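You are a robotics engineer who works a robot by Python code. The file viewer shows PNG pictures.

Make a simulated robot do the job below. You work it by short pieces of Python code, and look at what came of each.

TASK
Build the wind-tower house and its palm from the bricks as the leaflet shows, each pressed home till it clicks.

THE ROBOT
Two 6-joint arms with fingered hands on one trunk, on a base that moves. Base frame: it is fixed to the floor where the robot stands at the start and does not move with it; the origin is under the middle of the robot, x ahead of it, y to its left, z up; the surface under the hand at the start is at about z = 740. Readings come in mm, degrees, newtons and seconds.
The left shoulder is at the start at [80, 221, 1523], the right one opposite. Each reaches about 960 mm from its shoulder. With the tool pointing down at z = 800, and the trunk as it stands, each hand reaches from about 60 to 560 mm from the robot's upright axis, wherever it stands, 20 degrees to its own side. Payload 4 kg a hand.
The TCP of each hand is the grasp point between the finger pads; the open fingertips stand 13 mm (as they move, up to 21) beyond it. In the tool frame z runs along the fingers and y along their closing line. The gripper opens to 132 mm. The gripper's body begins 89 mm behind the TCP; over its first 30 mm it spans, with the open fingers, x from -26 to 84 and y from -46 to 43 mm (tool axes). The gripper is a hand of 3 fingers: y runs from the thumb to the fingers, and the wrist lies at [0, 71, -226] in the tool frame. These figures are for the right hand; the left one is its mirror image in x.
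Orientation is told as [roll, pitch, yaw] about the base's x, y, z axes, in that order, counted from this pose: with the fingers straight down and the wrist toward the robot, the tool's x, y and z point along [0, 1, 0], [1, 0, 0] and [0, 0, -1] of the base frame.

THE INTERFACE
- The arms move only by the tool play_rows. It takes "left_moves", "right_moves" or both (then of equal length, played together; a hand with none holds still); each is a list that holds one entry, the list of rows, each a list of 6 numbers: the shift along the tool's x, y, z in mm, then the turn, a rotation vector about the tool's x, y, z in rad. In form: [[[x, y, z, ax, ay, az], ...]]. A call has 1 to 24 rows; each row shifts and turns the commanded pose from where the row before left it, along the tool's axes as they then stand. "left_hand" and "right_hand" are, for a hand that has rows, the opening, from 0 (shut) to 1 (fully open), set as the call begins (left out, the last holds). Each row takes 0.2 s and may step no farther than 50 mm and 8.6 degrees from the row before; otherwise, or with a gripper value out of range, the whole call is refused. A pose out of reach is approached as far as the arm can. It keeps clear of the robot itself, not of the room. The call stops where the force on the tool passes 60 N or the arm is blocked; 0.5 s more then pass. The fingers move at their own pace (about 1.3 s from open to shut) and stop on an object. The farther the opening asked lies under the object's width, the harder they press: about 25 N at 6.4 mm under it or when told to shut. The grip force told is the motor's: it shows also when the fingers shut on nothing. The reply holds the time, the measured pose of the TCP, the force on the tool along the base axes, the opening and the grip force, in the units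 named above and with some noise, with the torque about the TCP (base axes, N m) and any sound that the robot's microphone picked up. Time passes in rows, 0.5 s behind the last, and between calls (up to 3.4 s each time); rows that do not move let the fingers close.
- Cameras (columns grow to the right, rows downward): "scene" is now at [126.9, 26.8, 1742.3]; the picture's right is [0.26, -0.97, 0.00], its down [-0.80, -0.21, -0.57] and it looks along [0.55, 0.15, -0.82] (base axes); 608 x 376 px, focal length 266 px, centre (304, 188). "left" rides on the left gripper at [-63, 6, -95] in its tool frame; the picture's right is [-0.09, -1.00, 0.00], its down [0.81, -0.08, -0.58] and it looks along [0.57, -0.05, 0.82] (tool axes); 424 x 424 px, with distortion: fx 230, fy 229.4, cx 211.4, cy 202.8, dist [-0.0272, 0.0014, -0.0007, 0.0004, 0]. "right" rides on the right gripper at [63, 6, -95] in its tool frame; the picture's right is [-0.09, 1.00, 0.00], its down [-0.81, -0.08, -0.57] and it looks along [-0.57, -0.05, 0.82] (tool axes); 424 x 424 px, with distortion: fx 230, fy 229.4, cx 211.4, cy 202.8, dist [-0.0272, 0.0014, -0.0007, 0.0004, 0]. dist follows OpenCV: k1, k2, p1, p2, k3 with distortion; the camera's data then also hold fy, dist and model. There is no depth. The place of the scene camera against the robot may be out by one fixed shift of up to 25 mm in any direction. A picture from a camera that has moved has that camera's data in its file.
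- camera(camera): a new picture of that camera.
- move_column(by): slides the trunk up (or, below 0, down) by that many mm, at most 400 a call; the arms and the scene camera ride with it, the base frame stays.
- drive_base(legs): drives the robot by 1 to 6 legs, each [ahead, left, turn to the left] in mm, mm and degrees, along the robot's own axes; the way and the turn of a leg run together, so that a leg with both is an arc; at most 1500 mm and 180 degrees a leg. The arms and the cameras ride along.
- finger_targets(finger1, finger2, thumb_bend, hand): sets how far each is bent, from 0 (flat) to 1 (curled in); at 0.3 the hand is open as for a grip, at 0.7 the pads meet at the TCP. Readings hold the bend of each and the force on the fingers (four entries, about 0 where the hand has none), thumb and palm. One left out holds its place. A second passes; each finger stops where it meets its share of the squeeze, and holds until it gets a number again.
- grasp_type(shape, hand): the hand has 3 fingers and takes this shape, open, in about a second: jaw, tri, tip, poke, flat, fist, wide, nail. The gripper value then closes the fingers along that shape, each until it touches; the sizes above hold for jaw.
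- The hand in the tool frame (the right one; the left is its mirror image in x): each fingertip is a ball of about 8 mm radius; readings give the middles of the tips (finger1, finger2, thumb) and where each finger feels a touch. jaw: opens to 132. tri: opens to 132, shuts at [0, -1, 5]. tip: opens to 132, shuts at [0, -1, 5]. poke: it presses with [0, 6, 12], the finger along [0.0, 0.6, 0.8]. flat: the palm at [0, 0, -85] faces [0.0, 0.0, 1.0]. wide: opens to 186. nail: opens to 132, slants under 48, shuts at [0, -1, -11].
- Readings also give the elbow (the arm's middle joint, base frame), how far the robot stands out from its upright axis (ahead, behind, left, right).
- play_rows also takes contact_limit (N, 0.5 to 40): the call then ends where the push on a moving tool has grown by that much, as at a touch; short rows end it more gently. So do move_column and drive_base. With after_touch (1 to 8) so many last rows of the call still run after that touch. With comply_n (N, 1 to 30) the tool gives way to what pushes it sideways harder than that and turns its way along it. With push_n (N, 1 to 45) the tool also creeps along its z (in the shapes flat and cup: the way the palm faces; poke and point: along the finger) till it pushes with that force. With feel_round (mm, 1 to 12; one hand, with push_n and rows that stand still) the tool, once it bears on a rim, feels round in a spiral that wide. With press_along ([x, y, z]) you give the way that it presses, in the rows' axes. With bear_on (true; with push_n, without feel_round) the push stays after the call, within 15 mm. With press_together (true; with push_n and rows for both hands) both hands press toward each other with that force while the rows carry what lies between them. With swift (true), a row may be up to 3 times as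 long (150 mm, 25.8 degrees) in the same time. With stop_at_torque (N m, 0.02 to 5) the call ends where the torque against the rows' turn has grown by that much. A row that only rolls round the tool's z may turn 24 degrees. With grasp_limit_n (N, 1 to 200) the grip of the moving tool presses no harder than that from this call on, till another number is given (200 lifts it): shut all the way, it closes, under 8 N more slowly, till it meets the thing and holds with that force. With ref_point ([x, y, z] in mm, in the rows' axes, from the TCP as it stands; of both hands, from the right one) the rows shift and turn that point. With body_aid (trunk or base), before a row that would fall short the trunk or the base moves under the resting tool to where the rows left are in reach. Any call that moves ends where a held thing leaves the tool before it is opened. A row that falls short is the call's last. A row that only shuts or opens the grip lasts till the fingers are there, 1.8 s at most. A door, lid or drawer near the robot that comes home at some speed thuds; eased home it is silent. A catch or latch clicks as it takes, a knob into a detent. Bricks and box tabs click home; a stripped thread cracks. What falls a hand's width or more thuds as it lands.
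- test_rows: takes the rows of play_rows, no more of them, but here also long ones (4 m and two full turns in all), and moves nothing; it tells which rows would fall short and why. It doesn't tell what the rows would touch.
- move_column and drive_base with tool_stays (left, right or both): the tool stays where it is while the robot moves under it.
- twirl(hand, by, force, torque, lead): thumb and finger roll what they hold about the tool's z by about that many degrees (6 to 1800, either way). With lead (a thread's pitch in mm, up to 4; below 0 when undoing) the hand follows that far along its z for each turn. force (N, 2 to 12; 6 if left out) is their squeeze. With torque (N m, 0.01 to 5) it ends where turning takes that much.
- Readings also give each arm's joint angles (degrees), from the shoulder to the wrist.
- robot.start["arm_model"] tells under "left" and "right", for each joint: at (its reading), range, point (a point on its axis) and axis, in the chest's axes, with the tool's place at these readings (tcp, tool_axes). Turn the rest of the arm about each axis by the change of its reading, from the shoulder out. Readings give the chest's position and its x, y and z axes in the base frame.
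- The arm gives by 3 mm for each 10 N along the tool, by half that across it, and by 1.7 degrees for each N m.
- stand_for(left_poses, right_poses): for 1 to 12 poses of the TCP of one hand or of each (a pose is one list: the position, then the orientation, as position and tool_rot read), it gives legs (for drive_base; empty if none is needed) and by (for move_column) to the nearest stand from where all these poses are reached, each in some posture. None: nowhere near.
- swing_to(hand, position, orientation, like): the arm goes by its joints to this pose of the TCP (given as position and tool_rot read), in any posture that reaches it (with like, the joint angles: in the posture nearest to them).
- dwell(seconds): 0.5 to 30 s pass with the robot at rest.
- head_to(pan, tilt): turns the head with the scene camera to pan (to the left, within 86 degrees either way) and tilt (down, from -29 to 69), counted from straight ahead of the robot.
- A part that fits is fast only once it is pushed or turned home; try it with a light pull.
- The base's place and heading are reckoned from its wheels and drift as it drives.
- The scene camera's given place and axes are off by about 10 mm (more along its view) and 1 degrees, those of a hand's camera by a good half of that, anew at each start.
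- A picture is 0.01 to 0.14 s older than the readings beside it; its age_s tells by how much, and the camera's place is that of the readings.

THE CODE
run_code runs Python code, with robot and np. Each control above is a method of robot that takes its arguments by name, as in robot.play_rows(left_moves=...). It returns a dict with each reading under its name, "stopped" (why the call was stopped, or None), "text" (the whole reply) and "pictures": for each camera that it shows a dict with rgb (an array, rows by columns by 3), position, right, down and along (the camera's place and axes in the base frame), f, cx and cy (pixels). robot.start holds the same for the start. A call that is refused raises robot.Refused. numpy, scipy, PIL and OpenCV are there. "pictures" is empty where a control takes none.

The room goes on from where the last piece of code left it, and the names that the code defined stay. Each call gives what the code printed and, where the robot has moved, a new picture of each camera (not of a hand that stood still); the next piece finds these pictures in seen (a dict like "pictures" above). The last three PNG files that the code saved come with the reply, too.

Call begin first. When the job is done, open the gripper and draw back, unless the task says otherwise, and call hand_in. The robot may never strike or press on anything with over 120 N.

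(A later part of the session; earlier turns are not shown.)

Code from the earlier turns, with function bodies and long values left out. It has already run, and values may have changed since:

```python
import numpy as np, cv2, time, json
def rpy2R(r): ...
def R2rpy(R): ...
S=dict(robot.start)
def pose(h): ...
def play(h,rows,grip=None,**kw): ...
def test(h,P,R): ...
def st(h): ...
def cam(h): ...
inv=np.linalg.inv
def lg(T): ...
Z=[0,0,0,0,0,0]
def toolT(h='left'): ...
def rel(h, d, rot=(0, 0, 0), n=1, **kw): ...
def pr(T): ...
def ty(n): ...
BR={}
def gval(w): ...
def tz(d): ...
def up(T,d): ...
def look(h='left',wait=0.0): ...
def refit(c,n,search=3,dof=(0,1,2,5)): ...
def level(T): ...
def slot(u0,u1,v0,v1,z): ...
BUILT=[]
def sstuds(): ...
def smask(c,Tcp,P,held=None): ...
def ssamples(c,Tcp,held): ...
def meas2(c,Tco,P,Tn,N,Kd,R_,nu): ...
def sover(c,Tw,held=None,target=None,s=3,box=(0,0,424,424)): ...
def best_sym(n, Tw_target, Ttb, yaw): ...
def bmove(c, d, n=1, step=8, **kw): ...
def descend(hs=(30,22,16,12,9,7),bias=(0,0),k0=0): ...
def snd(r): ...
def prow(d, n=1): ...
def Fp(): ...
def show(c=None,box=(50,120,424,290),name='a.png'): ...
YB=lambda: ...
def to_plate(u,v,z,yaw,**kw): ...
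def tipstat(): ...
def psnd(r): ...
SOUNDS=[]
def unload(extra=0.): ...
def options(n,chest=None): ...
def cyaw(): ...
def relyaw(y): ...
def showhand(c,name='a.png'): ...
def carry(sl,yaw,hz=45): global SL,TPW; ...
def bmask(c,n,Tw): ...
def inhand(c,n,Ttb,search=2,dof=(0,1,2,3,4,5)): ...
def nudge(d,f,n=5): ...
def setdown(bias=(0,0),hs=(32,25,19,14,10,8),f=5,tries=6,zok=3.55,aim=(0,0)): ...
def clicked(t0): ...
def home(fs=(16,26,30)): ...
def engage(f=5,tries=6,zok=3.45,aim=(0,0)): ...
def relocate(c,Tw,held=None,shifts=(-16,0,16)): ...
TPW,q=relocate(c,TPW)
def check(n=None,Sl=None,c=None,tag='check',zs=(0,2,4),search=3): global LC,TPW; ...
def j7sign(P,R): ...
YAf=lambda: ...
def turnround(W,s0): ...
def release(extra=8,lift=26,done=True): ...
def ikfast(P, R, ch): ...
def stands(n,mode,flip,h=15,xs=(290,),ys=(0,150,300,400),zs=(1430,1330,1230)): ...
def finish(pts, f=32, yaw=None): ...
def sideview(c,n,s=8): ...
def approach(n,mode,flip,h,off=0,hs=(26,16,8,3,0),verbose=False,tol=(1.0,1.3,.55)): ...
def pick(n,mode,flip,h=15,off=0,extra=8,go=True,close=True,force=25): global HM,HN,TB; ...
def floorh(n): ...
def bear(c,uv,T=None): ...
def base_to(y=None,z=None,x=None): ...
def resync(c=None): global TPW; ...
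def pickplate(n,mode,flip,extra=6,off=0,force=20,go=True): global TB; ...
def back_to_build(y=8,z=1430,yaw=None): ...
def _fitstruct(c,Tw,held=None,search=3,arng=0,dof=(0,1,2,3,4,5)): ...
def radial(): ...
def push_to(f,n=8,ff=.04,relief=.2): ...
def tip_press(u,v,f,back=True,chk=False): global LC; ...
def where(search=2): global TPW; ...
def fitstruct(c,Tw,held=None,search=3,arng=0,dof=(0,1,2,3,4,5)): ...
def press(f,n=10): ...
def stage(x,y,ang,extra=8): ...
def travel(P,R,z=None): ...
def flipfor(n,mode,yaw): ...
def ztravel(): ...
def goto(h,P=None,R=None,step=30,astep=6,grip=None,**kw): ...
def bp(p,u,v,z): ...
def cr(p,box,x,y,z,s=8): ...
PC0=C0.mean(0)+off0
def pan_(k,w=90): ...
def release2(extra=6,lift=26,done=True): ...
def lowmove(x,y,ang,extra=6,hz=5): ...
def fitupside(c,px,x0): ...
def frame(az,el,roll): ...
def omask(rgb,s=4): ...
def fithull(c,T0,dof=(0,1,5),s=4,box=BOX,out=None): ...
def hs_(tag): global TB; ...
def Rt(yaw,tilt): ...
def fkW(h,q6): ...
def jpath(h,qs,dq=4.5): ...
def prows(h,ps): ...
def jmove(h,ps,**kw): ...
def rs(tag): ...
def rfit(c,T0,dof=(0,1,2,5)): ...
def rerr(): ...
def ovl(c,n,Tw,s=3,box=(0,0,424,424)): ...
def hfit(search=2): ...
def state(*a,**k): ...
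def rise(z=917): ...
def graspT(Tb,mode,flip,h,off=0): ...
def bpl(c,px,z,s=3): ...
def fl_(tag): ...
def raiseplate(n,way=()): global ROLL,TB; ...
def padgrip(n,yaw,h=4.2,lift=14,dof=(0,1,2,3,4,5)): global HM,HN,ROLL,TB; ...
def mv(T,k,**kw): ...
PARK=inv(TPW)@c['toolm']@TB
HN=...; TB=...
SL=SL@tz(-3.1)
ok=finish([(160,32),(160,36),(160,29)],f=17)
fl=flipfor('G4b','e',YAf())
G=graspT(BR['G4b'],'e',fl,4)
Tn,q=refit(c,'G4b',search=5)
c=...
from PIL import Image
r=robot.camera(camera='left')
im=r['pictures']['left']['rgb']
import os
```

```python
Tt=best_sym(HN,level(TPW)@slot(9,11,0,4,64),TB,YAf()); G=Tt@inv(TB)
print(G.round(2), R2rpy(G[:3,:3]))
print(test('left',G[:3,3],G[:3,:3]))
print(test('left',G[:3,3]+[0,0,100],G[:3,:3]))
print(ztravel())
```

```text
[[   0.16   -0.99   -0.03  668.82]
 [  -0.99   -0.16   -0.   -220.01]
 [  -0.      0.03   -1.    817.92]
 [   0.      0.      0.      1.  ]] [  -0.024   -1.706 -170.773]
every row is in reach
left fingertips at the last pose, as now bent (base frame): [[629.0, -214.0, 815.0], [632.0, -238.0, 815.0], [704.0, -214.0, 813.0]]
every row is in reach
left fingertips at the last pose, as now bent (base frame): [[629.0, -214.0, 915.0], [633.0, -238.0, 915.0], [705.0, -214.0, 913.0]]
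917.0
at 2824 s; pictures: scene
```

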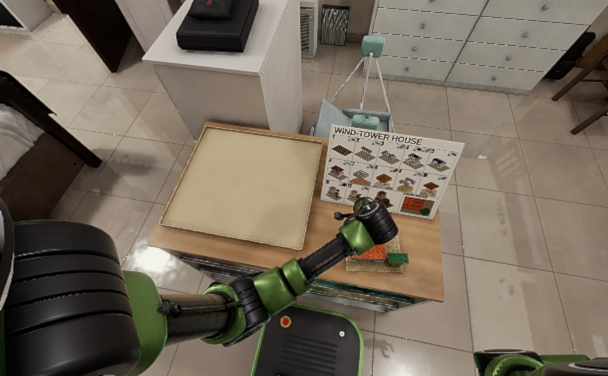

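```python
c=carry(slot(9,11,0,4,64),YAf(),hz=40)
im=sover(c,TPW,(HN,TB),(HN,SL))
Image.fromarray(im).save('a.png')
```

```text
left P [668.2, -219.1, 859.0] rot [0.1, -1.8, -170.7] F [0.2, 0.2, 0.0] w 58.0 gf 15.8 q [-62, 21, 0, 71, -36, -80, -106] stop None
  over [-0.51 -0.02  8.19  1.61  0.14  0.54] 0.76 w 58.0 gf 15.8 ff [8.3, 7.6, 0.0, 0.1, 15.9, 0.0] [ 36.3   5.   36.6   5.  -38.4   3.9] touch [[-10.6, 32.0, 4.3], [11.9, 31.9, 5.1], [0.0, -32.2, 4.3]] F [0.2, 0.2, 0.0]
  plate [612.67 -65.62 745.34  -0.04   0.09 -81.36] {'studs': 49, 'mad': 0.19, 'inl': 0.89} moved [-0.4  0.1 -0.5 -0.   0.  -0. ]
at 2828 s; pictures: scene, left, a.png
```

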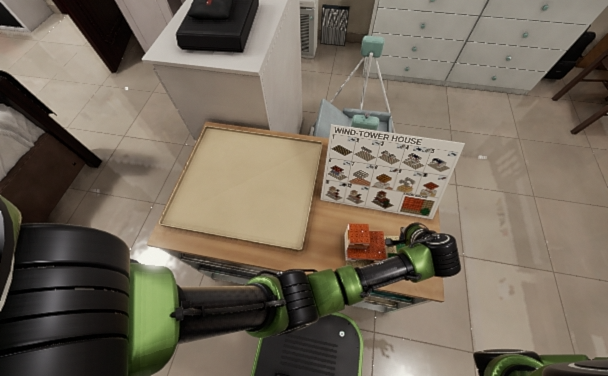

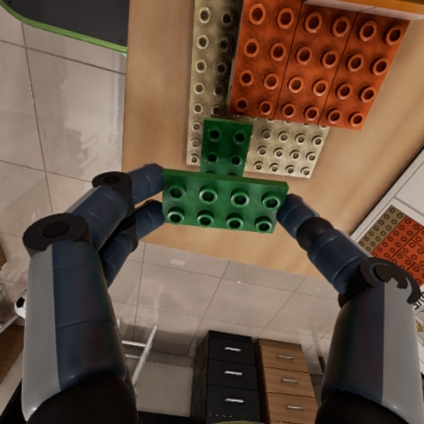

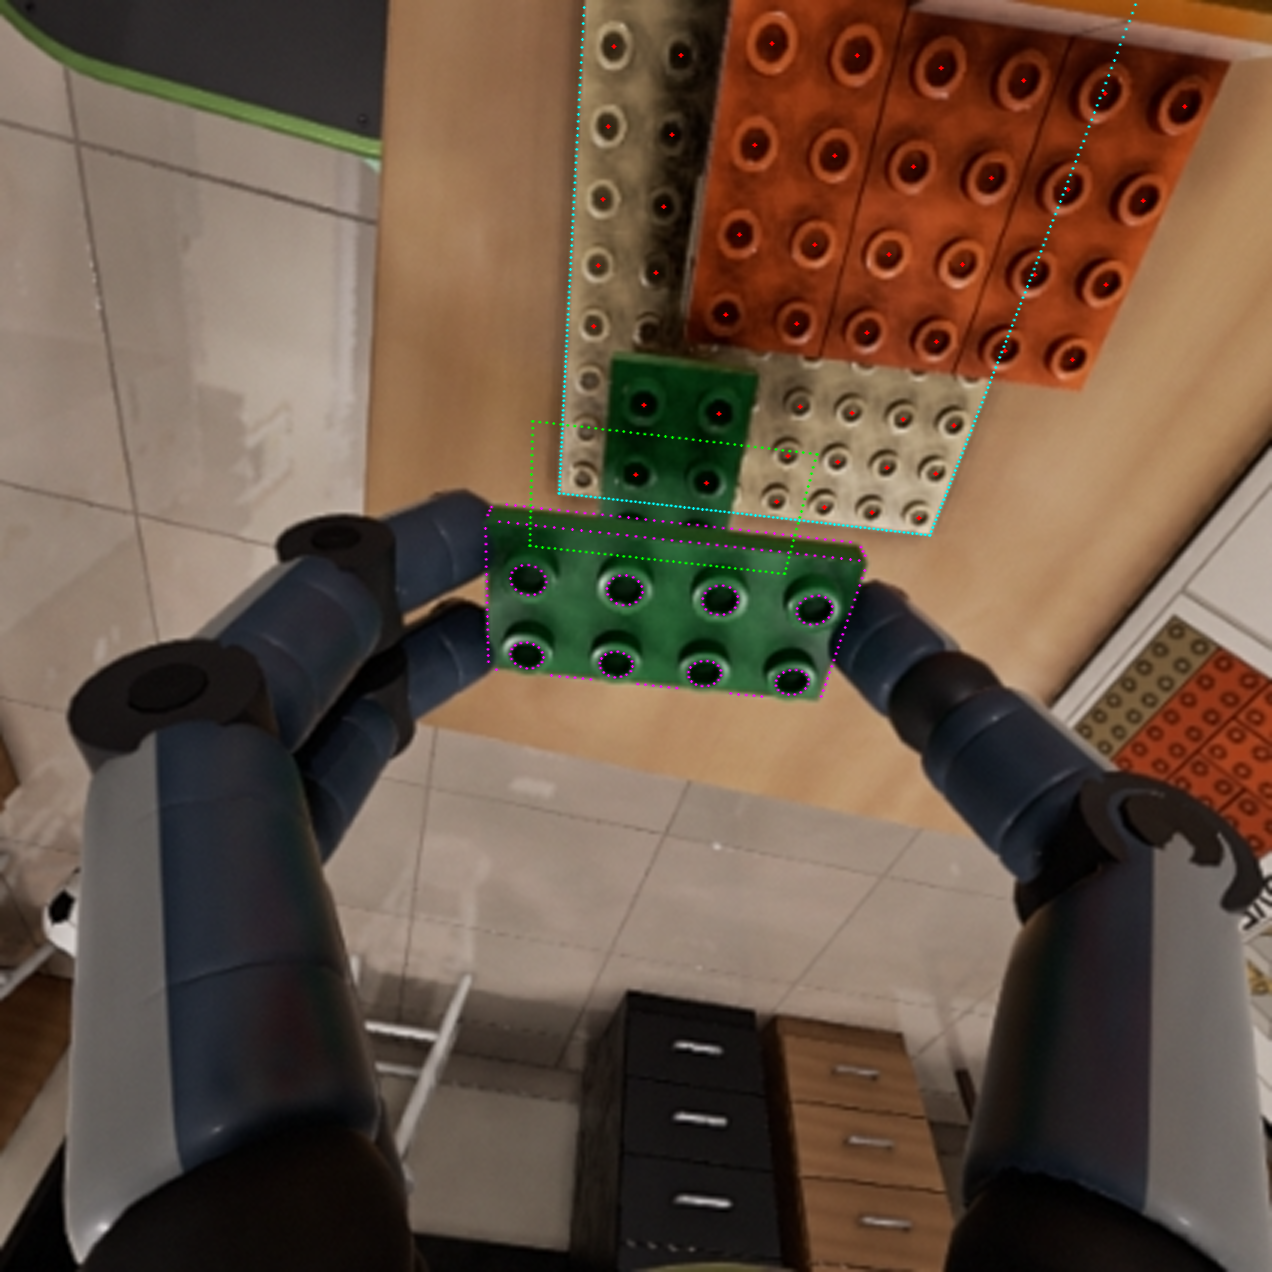

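```python
okk=setdown(bias=(.3,0),hs=(28,21,16,12,9.5,8),aim=(.4,0),f=3.5,zok=3.5)
print(okk)
c=cam('left') if False else None
```

```text
None err [-0.66 -0.34 42.08 -0.07 -0.4   0.12] hand [-0.48 -0.03  8.21  1.66  0.19  0.53] 0.76 49 0.9 Fp [-0.   0.1 -0.3]
  28 err [ 1.19 -2.1  27.41 -0.2  -0.11  0.08] hand [-0.6  -0.    8.13  1.51 -0.13  0.56] 0.8 46 0.89 Fp [ 0.3 -0.1  0. ]
  21 err [-0.15 -1.42 19.92 -0.2   0.26  0.1 ] hand [-0.54 -0.02  8.17  1.6   0.08  0.55] 0.78 44 0.89 Fp [ 0.4  0.  -0.3]
  16 err [ 0.04 -0.92 14.74 -0.17  0.15  0.12] hand [-0.5  -0.02  8.19  1.63  0.18  0.53] 0.79 43 0.87 Fp [-0.2  0.1  0.1]
  12 err [ 0.67 -0.31 10.97  0.3  -0.23  0.13] hand [-0.49 -0.03  8.2   1.6   0.14  0.52] 0.78 40 0.86 Fp [ 0.2  0.5 -0.1]
  9.5 err [ 0.7  -0.58  9.17  0.24 -0.17  0.13] hand [-0.52 -0.01  8.19  1.57  0.06  0.53] 0.79 40 0.87 Fp [0.2 0.  0. ]
  end 8 err [ 0.78 -0.08  8.41 -0.26 -0.09 -0.4 ] hand [-0.54 -0.02  8.18  1.58  0.02  0.54] 0.8 41 0.85 Fp [-0.3  0.1  0. ]
  low err [ 0.8  -0.3   5.88  0.06  0.09  0.09] hand [-0.6   0.    8.13  1.51 -0.09  0.57] 0.77 40 0.85 Fp [ 0.  -0.1  0.1]
  touch err [ 0.73  0.98  3.98 -0.5  -0.96  0.23] hand [-0.61 -0.8   7.84  0.86  0.95  0.48] 0.78 40 0.85 Fp [-0.7  0.4  2.8]
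  nudge err [ 0.36  0.17  3.09 -0.59 -0.56  0.31] hand [-0.48 -0.88  7.87  0.77  0.55  0.4 ] 0.81 39 0.83 Fp [-0.2  0.6  3.1]
True
at 2842 s; pictures: scene, left
```

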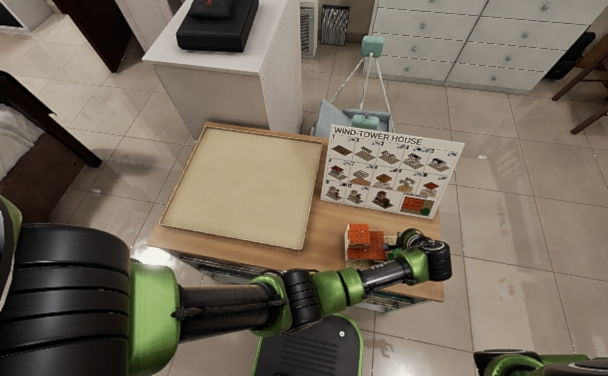

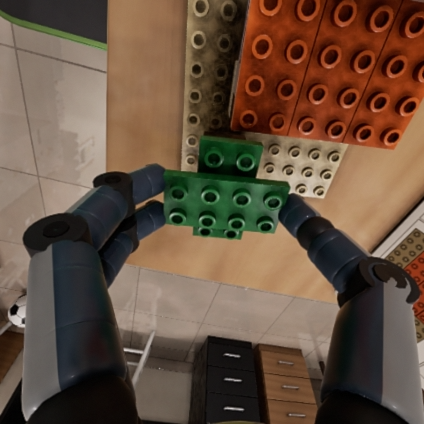

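```python
t0=S['time_s']
ok=home(fs=(9,13))
print(ok, SOUNDS[-3:])
```

```text
9N err [ 0.22  0.15  2.79 -0.47 -0.71  0.19] hand [-0.54 -0.61  6.56  0.9   0.6   0.56] 0.79 39 0.83 Fp [-0.2  0.5  8.9]
  >> 2846.8 heard: click
  13N err [ 0.3   0.14 -0.11 -0.01 -0.77  0.22] hand [-0.72 -0.47  5.66  1.33  0.59  0.55] 0.76 35 0.84 Fp [-1.2  0.9 12.4]
True [(2778.3, 'heard: click'), (2798.4, 'heard: click'), (2846.8, 'heard: click')]
at 2847 s; pictures: scene, left
```

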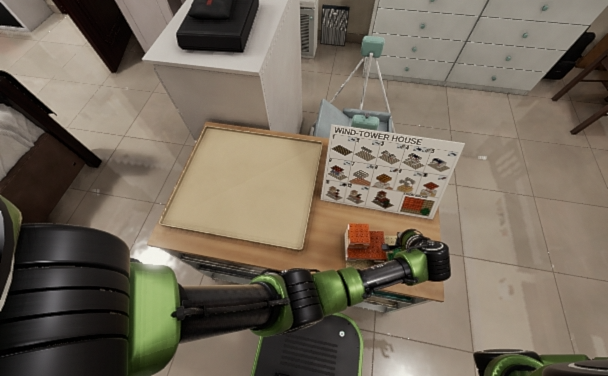

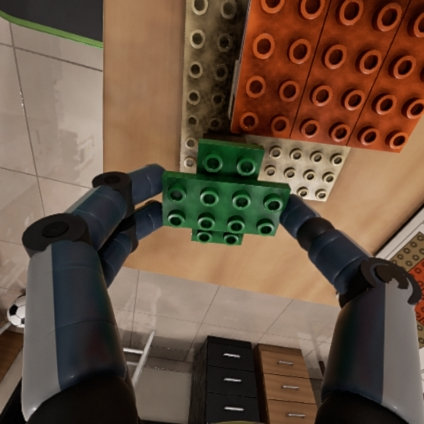

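```python
c=release2(extra=8,done=ok,lift=32)
im=sover(c,TPW,None,None)
Image.fromarray(im).save('a.png')
print(len(BUILT),pr(TPW),PC0)
```

```text
open 65.3 [0.1, 0.0, 0.1, 0.0, 0.1, 0.0] [-0.1 -0.   0.6]
check G4b [ 0.23  0.09 -0.27 -0.17 -0.62  0.17] 0.88 413 43 0.9
  plate moved [ 0.1  0.3 -0.2  0.  -0.1 -0.2]
23 [613.58 -65.6  745.2   -0.04   0.   -81.57] [ 746.675 -132.159]
at 2855 s; pictures: scene, left, a.png
```

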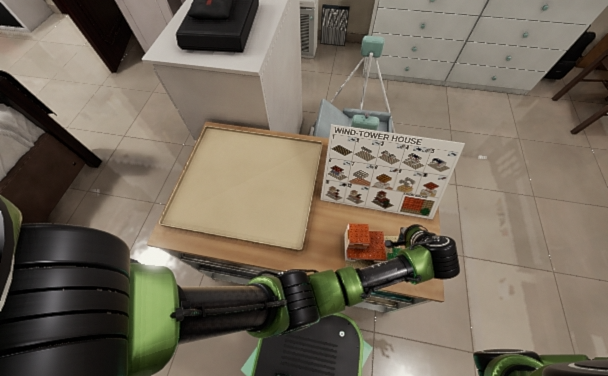

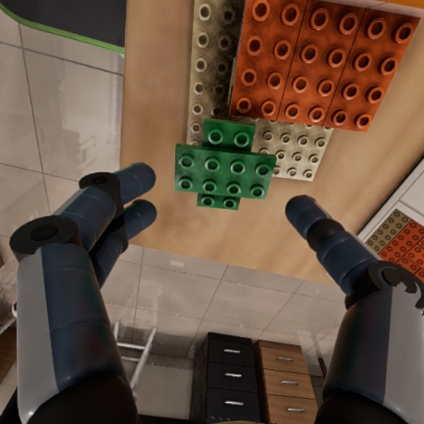

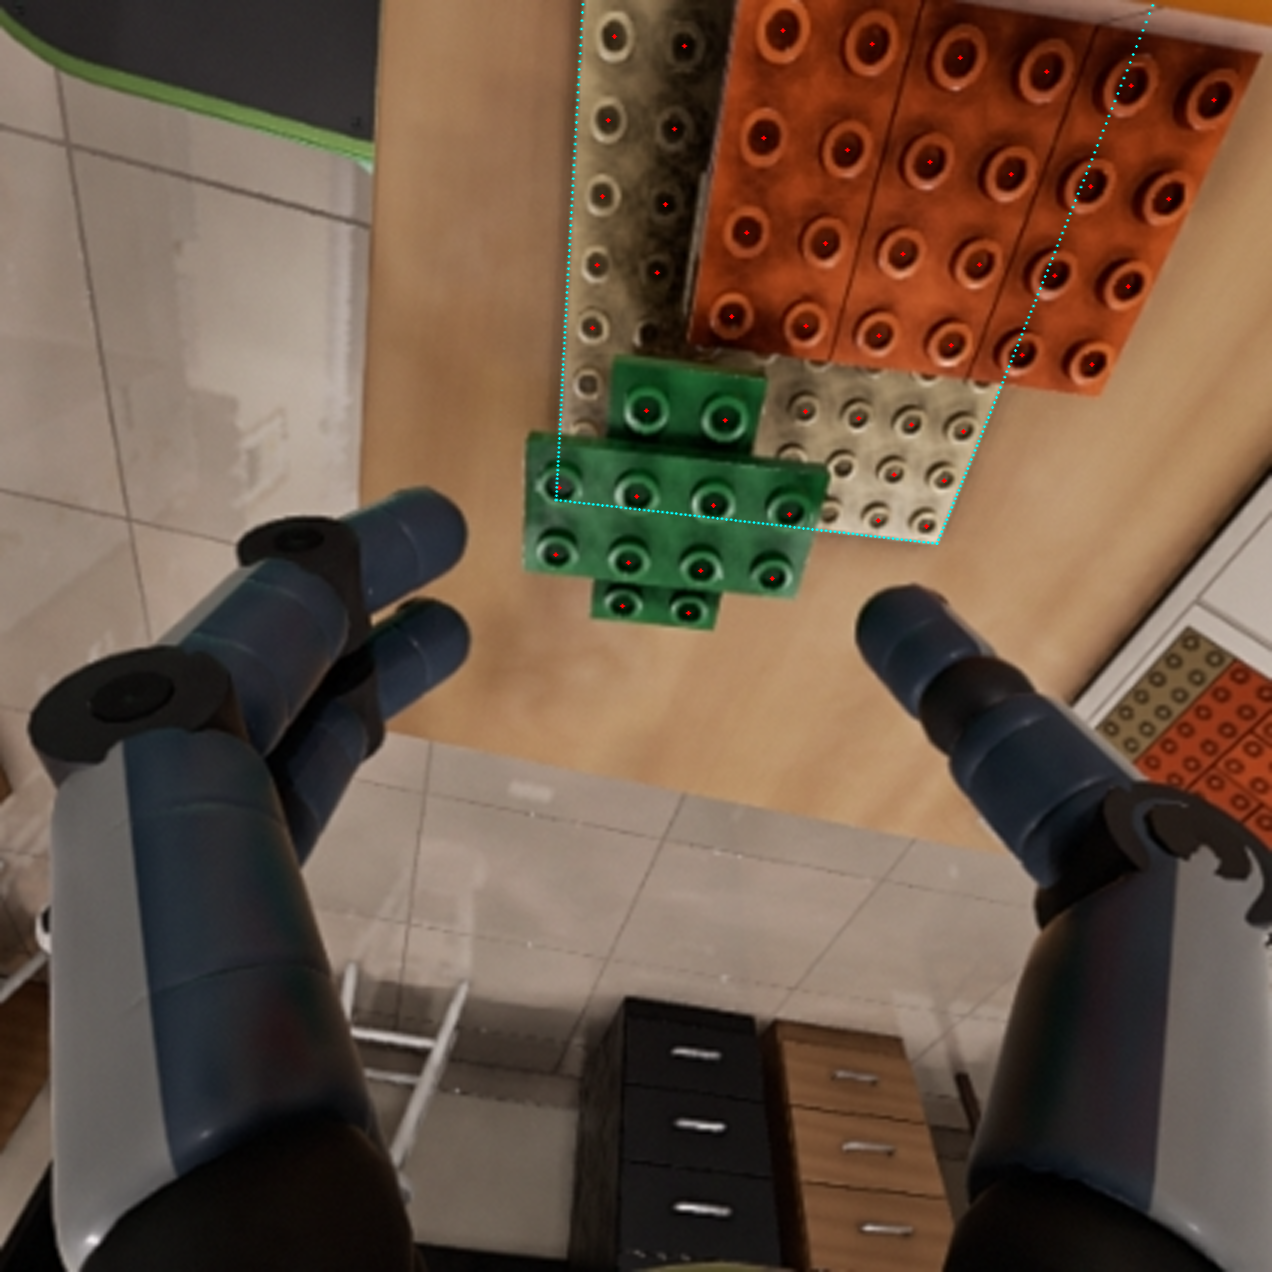

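```python
for n,T in BUILT:
    a,b,h=ty(n); w=np.abs(T[:2,:2])@[a,b]
    print(n,'u',T[0,3]/16-w[0]/2,T[0,3]/16+w[0]/2,'v',T[1,3]/16-w[1]/2,T[1,3]/16+w[1]/2,'z',T[2,3],h)
print([s for s in SOUNDS])
rise(930)
p0=robot.start['pictures']['scene']
Image.fromarray(cv2.resize(p0['rgb'],None,fx=2.5,fy=2.5,interpolation=cv2.INTER_CUBIC)).save('s0.png')
print({k:v for k,v in p0.items() if k!='rgb'})
```

```text
W8 u -2.6645352591003757e-15 7.999999999999999 v 6.0 8.0 z 0.0 19.2
W4a u 1.3322676295501878e-15 2.000000000000002 v 2.0 6.0 z 0.0 19.2
W4b u 5.999999999999998 7.999999999999998 v 2.0 6.0 z 0.0 19.2
W4c u -4.440892098500626e-16 2.0000000000000004 v 3.999999999999993 7.999999999999993 z 19.200000000000045 19.2
B4 u 2.0 6.0 v 6.0 8.0 z 19.200000000000045 19.2
W4d u 6.0 8.0 v 4.000000000000007 8.000000000000007 z 19.200000000000045 19.2
BA u 0.9999999999999982 6.999999999999998 v 2.0 4.0 z 19.200000000000045 19.2
O8c u -1.7763568394002505e-15 7.999999999999998 v 6.0 8.0 z 38.40000000000009 6.4
O8b u 1.7763568394002505e-15 8.000000000000002 v 4.0 6.0 z 38.39999999999998 6.4
O8a u -1.7763568394002505e-15 7.999999999999998 v 1.999999999999993 3.999999999999993 z 38.39999999999998 6.4
W4e u 1.7763568394002505e-15 4.000000000000002 v 6.0 8.0 z 44.799999999999955 19.2
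W4f u 0.0 4.0 v 4.000000000000007 6.000000000000007 z 44.799999999999955 19.2
Y4a u -2.220446049250313e-16 2.0 v 4.0 8.0 z 64.0 19.2
Y4b u 1.999999999999998 3.9999999999999982 v 4.0 8.0 z 64.0 19.2
A4a u 0.0 4.0 v 7.0 8.0 z 83.20000000000005 19.2
A4b u -4.440892098500626e-16 4.0 v 3.999999999999993 4.999999999999993 z 83.20000000000005 19.2
O4b u -3.9968028886505635e-15 1.999999999999997 v 3.999999999999993 7.999999999999993 z 102.39999999999998 6.4
O4a u 1.9999999999999998 4.0 v 4.000000000000007 8.000000000000007 z 102.39999999999998 6.4
N2a u 9.000000000000002 11.000000000000002 v 1.000000000000007 3.000000000000007 z 0.0 19.2
N2b u 8.999999999999996 10.999999999999996 v 0.9999999999999929 2.999999999999993 z 19.200000000000045 19.2
N2c u 9.0 11.0 v 1.0 3.0 z 38.4 19.2
G4a u 8.0 12.0 v 0.9999999999999929 2.999999999999993 z 57.600000000000044 6.4
G4b u 9.0 11.0 v 0.0 4.0 z 64.0 6.4
[(450.5, 'left hand out of reach, approached as far as the arm can: row 7 (row 7: joint 6 at its end (1 is at the shoulder); short by 2.0 mm and 4.0 degrees)'), (466.3, 'heard: click'), (510.5, 'heard: click'), (557.7, 'heard: click'), (649.0, 'heard: click'), (709.2, 'heard: click'), (811.2, 'heard: click'), (857.5, 'heard: click'), (1051.0, 'heard: click'), (1150.9, 'heard: click'), (1253.9, 'heard: click'), (1327.3, 'heard: click'), (1345.6, 'stops so far: 1'), (1345.6, 'stopped in leg 1: the robot was blocked (no touch is felt); the commanded pose is now the measured one'), (1349.3, 'stops so far: 1'), (1349.8, 'stops so far: 1'), (1351.0, 'stops so far: 1'), (1352.1, 'stops so far: 1'), (1418.3, 'left hand out of reach, approached as far as the arm can: row 5 (row 5: joint 5 at its end (1 is at the shoulder); short by 20.0 mm and 0.0 degrees)'), (1440.8, 'heard: click'), (1560.1, 'heard: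 click'), (1626.0, 'heard: click'), (1676.8, 'heard: click'), (1751.0, 'heard: click'), (1810.0, 'heard: click'), (1897.6, 'heard: thud'), (2171.1, 'heard: click'), (2256.3, 'heard: click'), (2326.7, 'heard: click'), (2490.5, 'left hand out of reach, approached as far as the arm can: row 19 (row 19: joint 6 at its end (1 is at the shoulder); short by 4.0 mm and 3.0 degrees)'), (2778.3, 'heard: click'), (2798.4, 'heard: click'), (2846.8, 'heard: click')]
{'position': array([ 126.9,   26.8, 1742.3]), 'right': array([ 0.261, -0.966,  0.   ]), 'down': array([-0.796, -0.215, -0.566]), 'along': array([ 0.547,  0.147, -0.824]), 'f': 266.1, 'cx': 304.0, 'cy': 188.0, 'age_s': 0.047}
at 2856 s; pictures: scene, left, s0.png
```

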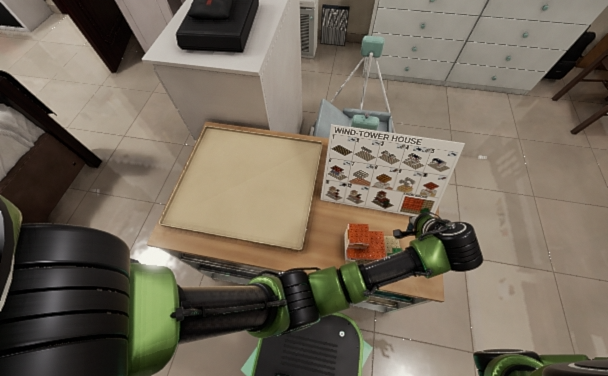

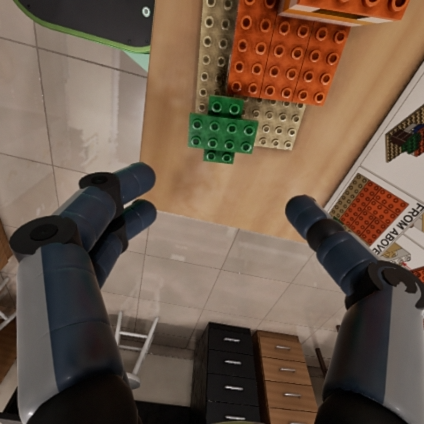

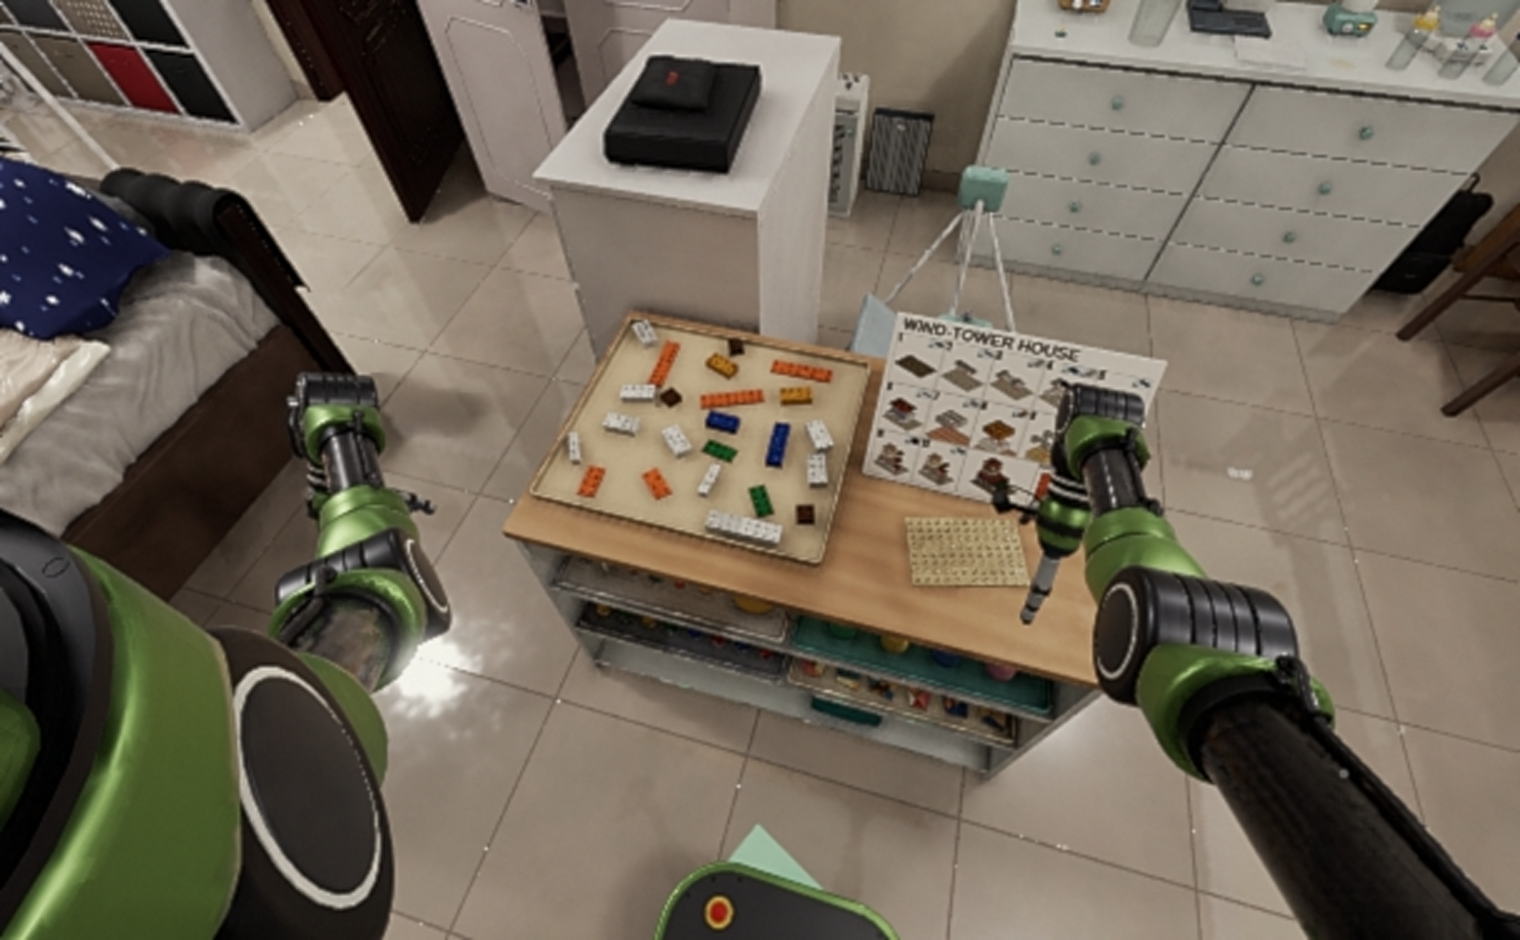

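```python
def topview(p,z=743,x0=500,x1=1150,y0=-450,y1=700,s=1.2):
    W=int((y1-y0)*s); H=int((x1-x0)*s)
    yy=y1-(np.arange(W)+.5)/s; xx=x1-(np.arange(H)+.5)/s
    X,Y=np.meshgrid(xx,yy,indexing='ij'); D=np.stack([X,Y,0*X+z],-1)-np.array(p['position'])
    a=D@np.array(p['along']); u=p['cx']+p['f']*(D@np.array(p['right']))/a; v=p['cy']+p['f']*(D@np.array(p['down']))/a
    im=cv2.remap(p['rgb'],u.astype('f4'),v.astype('f4'),cv2.INTER_CUBIC)
    for x in range(x0,x1,100):
        cv2.line(im,(0,int((x1-x)*s)),(W,int((x1-x)*s)),(0,255,255),1); cv2.putText(im,str(x),(2,int((x1-x)*s)-3),0,.5,(0,255,255),1)
    for y in range(-400,y1,100):
        cv2.line(im,(int((y1-y)*s),0),(int((y1-y)*s),H),(0,255,255),1); cv2.putText(im,str(y),(int((y1-y)*s)+2,14),0,.5,(0,255,255),1)
    return im
Image.fromarray(topview(p0)).save('a.png')
p1=robot.camera(camera='scene')['pictures']['scene']
Image.fromarray(topview(p1)).save('b.png')
```

```text
at 2856 s; pictures: a.png, b.png
```

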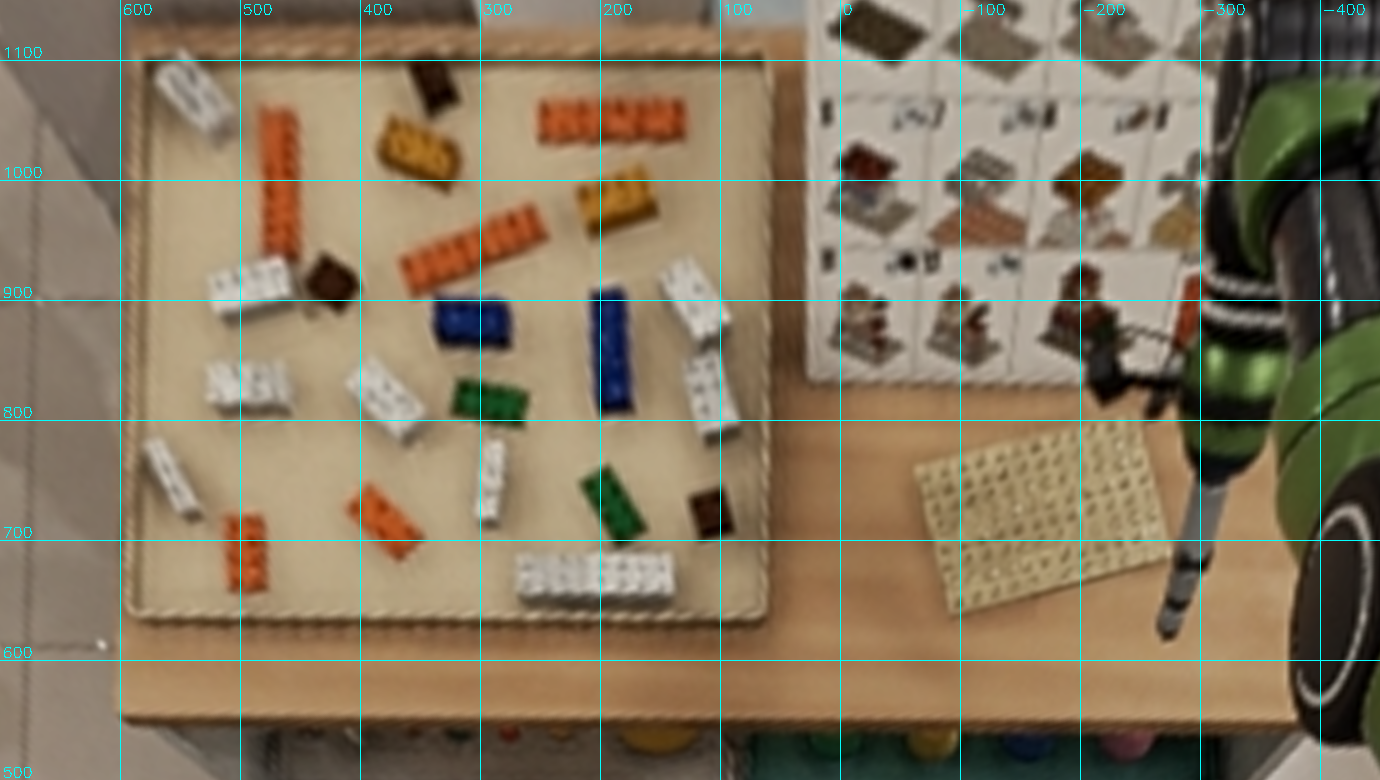

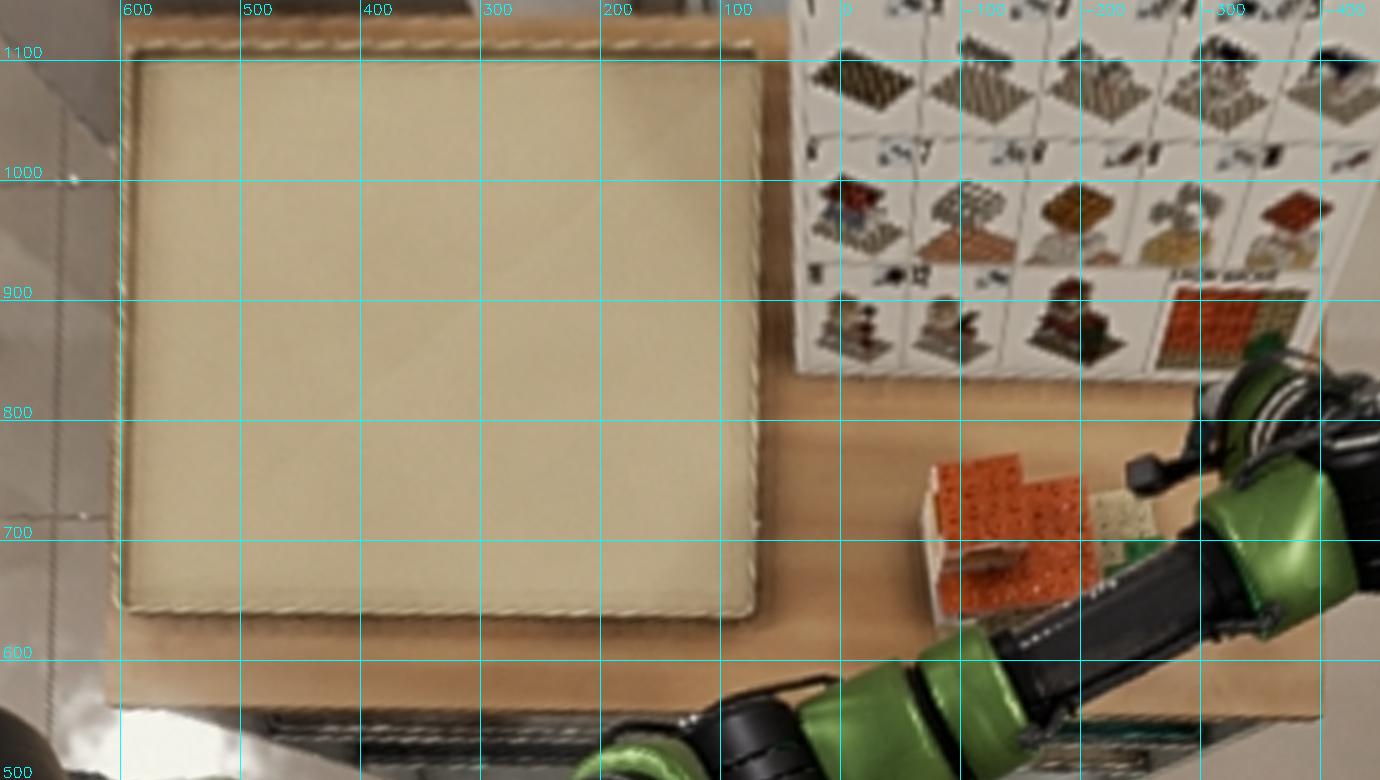

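```python
print(where())
```

```text
[161.334  31.395 187.064]
at 2856 s; pictures: scene
```

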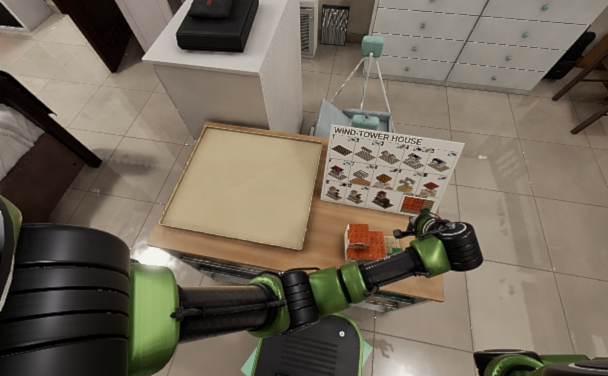

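```python
play('left',[Z]*4,grip=gval(48))
print(test('left',(level(TPW)@[104,80,60,1])[:3],[0,0,YAf()]))
print(test('left',(level(TPW)@[104,80,60,1])[:3]+[55,22,0],[0,0,YAf()+5]))
to_plate(106,80,150,YAf())
print(where())
r=to_plate(106,80,90,YAf(),step=8,contact_limit=3)
print(where(),S['left_fingertips'],S['left_grip_width']); st('left')
```

```text
Traceback (most recent call last):
  File "code242", line 2, in <module>
    print(test('left',(level(TPW)@[104,80,60,1])[:3],[0,0,YAf()]))
          ~~~~^^^^^^^^^^^^^^^^^^^^^^^^^^^^^^^^^^^^^^^^^^^^^^^^^^^
  File "code4", line 20, in test
    P0,Ra=pose(h); rows=mkrows(P0,Ra,np.array(P,float),R,step=50,astep=8.5)
                        ~~~~~~^^^^^^^^^^^^^^^^^^^^^^^^^^^^^^^^^^^^^^^^^^^^^
  File "code4", line 9, in mkrows
    rv=Rot.from_matrix(Ra.T@Rb).as_rotvec()
       ~~~~~~~~~~~~~~~^^^^^^^^^
ValueError: Expected `matrix` to have shape (3, 3) or (N, 3, 3), got (3,)
at 2858 s; pictures: scene, left
```

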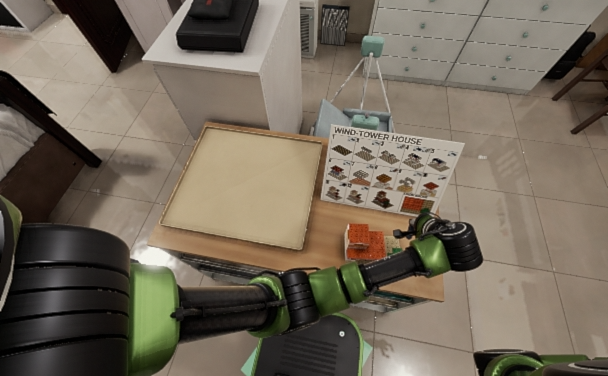

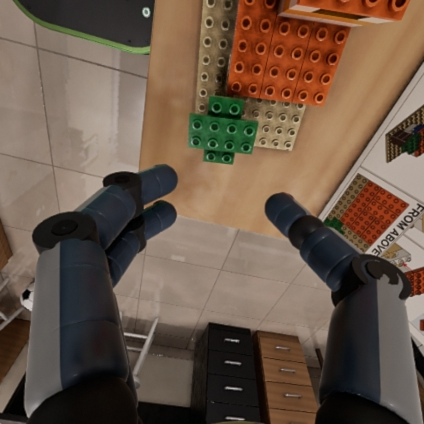

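```python
t1=test('left',(level(TPW)@[104,80,60,1])[:3],rpy2R([0,0,YAf()])); print(t1)
t2=test('left',(level(TPW)@[104,80,60,1])[:3]+[55,22,0],rpy2R([0,0,YAf()+5])); print(t2)
assert 'every row' in t1
to_plate(106,80,150,YAf())
print(where())
r=to_plate(106,80,90,YAf(),step=8,contact_limit=3)
print(where(),S['left_fingertips'],S['left_grip_width']); st('left')
```

```text
every row is in reach
left fingertips at the last pose, as now bent (base frame): [[674.0, -148.0, 800.0], [677.0, -172.0, 800.0], [740.0, -151.0, 801.0]]
every row is in reach
left fingertips at the last pose, as now bent (base frame): [[729.0, -129.0, 800.0], [734.0, -153.0, 800.0], [795.0, -126.0, 801.0]]
[105.55   78.863 149.8  ]
[106.341  82.687  90.041] [[-11.6, 31.8, 5.2], [11.8, 32.1, 5.2], [0.0, -32.9, 4.1]] 48.1
left P [709.7, -157.9, 835.6] rot [-0.1, -0.2, -171.7] F [0.0, 0.7, 0.1] w 48.1 gf 0.1 q [-55, 16, 0, 74, -37, -74, -111] stop None
at 2863 s; pictures: scene, left
```

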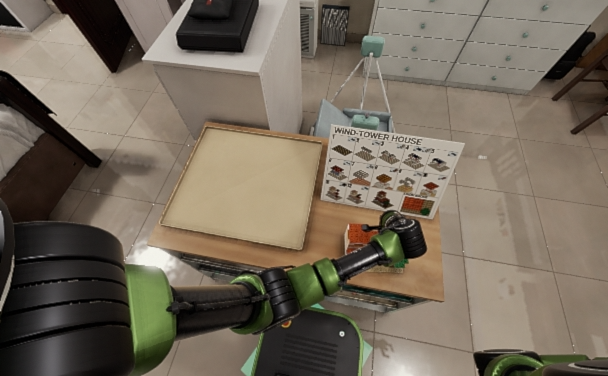

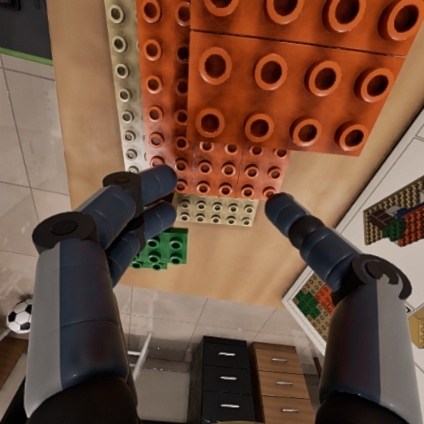

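```python
p_=where(); play('left',prow([100-p_[0],80-p_[1],-8],2)); p_=where(); print(p_)
r=play('left',prow([100-p_[0],80-p_[1],-6],2)+prow([0,0,55-(p_[2]-6)],20),contact_limit=2.5)
print(r['stopped']); print(where(),S['left_finger forces'],Fp(),S.get('left_touch')); st('left')
print([k for k in S if k.startswith('left')])
```

```text
[101.021  80.002  82.02 ]
stopped in row 16 (left hand): the force on the tool changed by as much as was asked; the commanded pose now lies on the row's line, as far along as the tool got
[99.097 78.548 62.15 ] [0.0, 0.3, 0.0, 0.0, 0.9, 0.0] [ 0.4 -0.6  0.7] [None, None, [4.5, -36.7, 13.3]]
left P [705.3, -151.8, 807.8] rot [-0.1, -0.2, -171.7] F [-1.0, 0.0, -0.1] w 48.6 gf 0.1 q [-55, 15, 0, 71, -38, -70, -108] stop None
['left_position', 'left_tool_rot', 'left_wrist_force', 'left_ft_torque', 'left_grip_width', 'left_gripper_force', 'left_shape', 'left_bend', 'left_finger forces', 'left_fingertips', 'left_joint angles', 'left_elbow', "left joints allow a turn about the tool's z of", 'left hand out of reach, approached as far as the arm can', 'left_mean force', 'left_touch']
at 2869 s; pictures: scene, left
```

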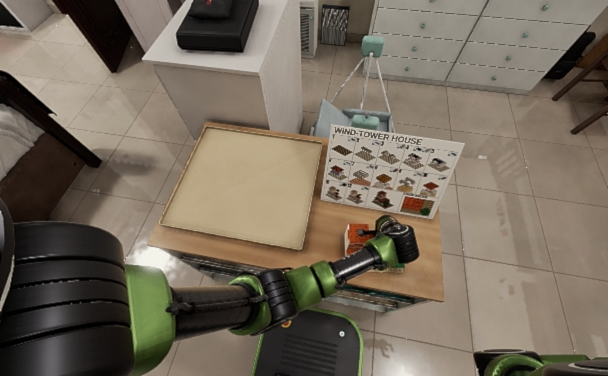

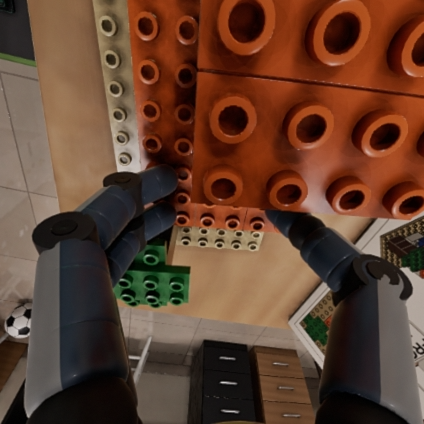

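```python
def pc(): return (TPW@[96,64,0,1])[:2].round(1), round(YB()-180,1)
def slide(d,dyaw,n,f=3):
    global TPW
    P,R=pose('left'); Ta=toolT('left')
    v=R.T@np.array([d[0],d[1],0.])/n; w=R.T@np.array([0,0,np.radians(dyaw)])/n
    r=play('left',[[float(x) for x in np.r_[v,w]]]*n+[Z]*2,push_n=f)
    Tb=toolT('left'); Tg=level(Tb@inv(Ta)@TPW); Tg[2,3]=TPW[2,3]
    c=look(wait=.3); Tw,q=fitstruct(c,Tg,None,search=6,arng=2)
    print('stopped',r['stopped'],'F',Fp(),S['left_finger forces'],'fit',q,'slip',lg(inv(Tg)@Tw).round(1))
    if q['inl']>.55: TPW=Tw
    else: TPW=Tg; print('  poor fit')
    print('centre',pc(),'off',(pc()[0]-PC0).round(1)); return c
print(pc())
play('left',[Z]*5,push_n=3); print(where(),Fp(),S['left_finger forces'])
c=slide([14,5],1.5,10)
Image.fromarray(sover(c,TPW)).save('a.png')
```

```text
(array([ 690.6, -150.8]), np.float64(-81.6))
[99.176 78.662 62.213] [-0.5 -1.3  3.3] [1.6, 0.1, 0.1, 0.0, 2.6, 0.0]
Traceback (most recent call last):
  File "code245", line 15, in <module>
    c=slide([14,5],1.5,10)
  File "code245", line 8, in slide
    c=look(wait=.3); Tw,q=fitstruct(c,Tg,None,search=6,arng=2)
  File "code37", line 54, in look
    if wait: upd(robot.dwell(seconds=wait))
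                 ~~~~~~~~~~~^^^^^^^^^^^^^^
Refused: 0.3 is not a number from 0.5 to 30
at 2874 s; pictures: scene, left
```

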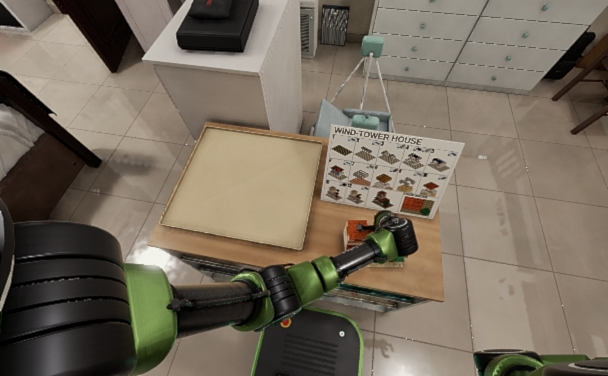

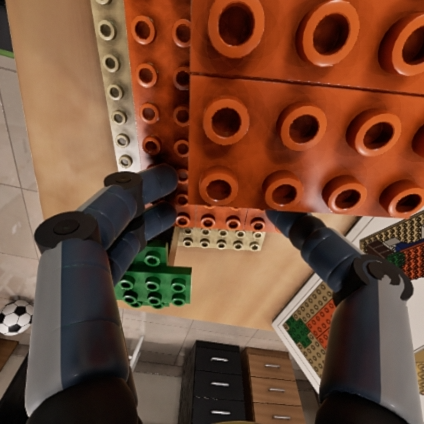

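```python
Tg=TPW.copy(); Tg[:2,3]+=[13,4]
c=look(wait=.5); Tw,q=fitstruct(c,Tg,None,search=6,arng=2.1); print(q,lg(inv(Tg)@Tw).round(1),Fp(),S['left_finger forces']); st('left')
Image.fromarray(sover(c,Tw)).save('a.png')
if q['inl']>.55: TPW=Tw
print(pc(),(inv(TPW)@c['toolm'])[:3,3])
```

```text
{'studs': 31, 'mad': 0.29, 'inl': 0.76} [ 3.3 -2.2  0.7 -0.  -0.1  2.7] [-0.1 -1.3  2.4] [1.4, 0.6, 0.0, 0.0, 2.6, 0.0]
left P [720.1, -145.9, 808.7] rot [0.0, -0.3, -170.2] F [-0.9, -0.6, 1.8] w 49.0 gf 0.1 q [-54, 16, 0, 69, -38, -70, -108] stop None
(array([ 705.7, -146.6]), np.float64(-78.9)) [98.5   78.39  62.273]
at 2874 s; pictures: scene, a.png
```

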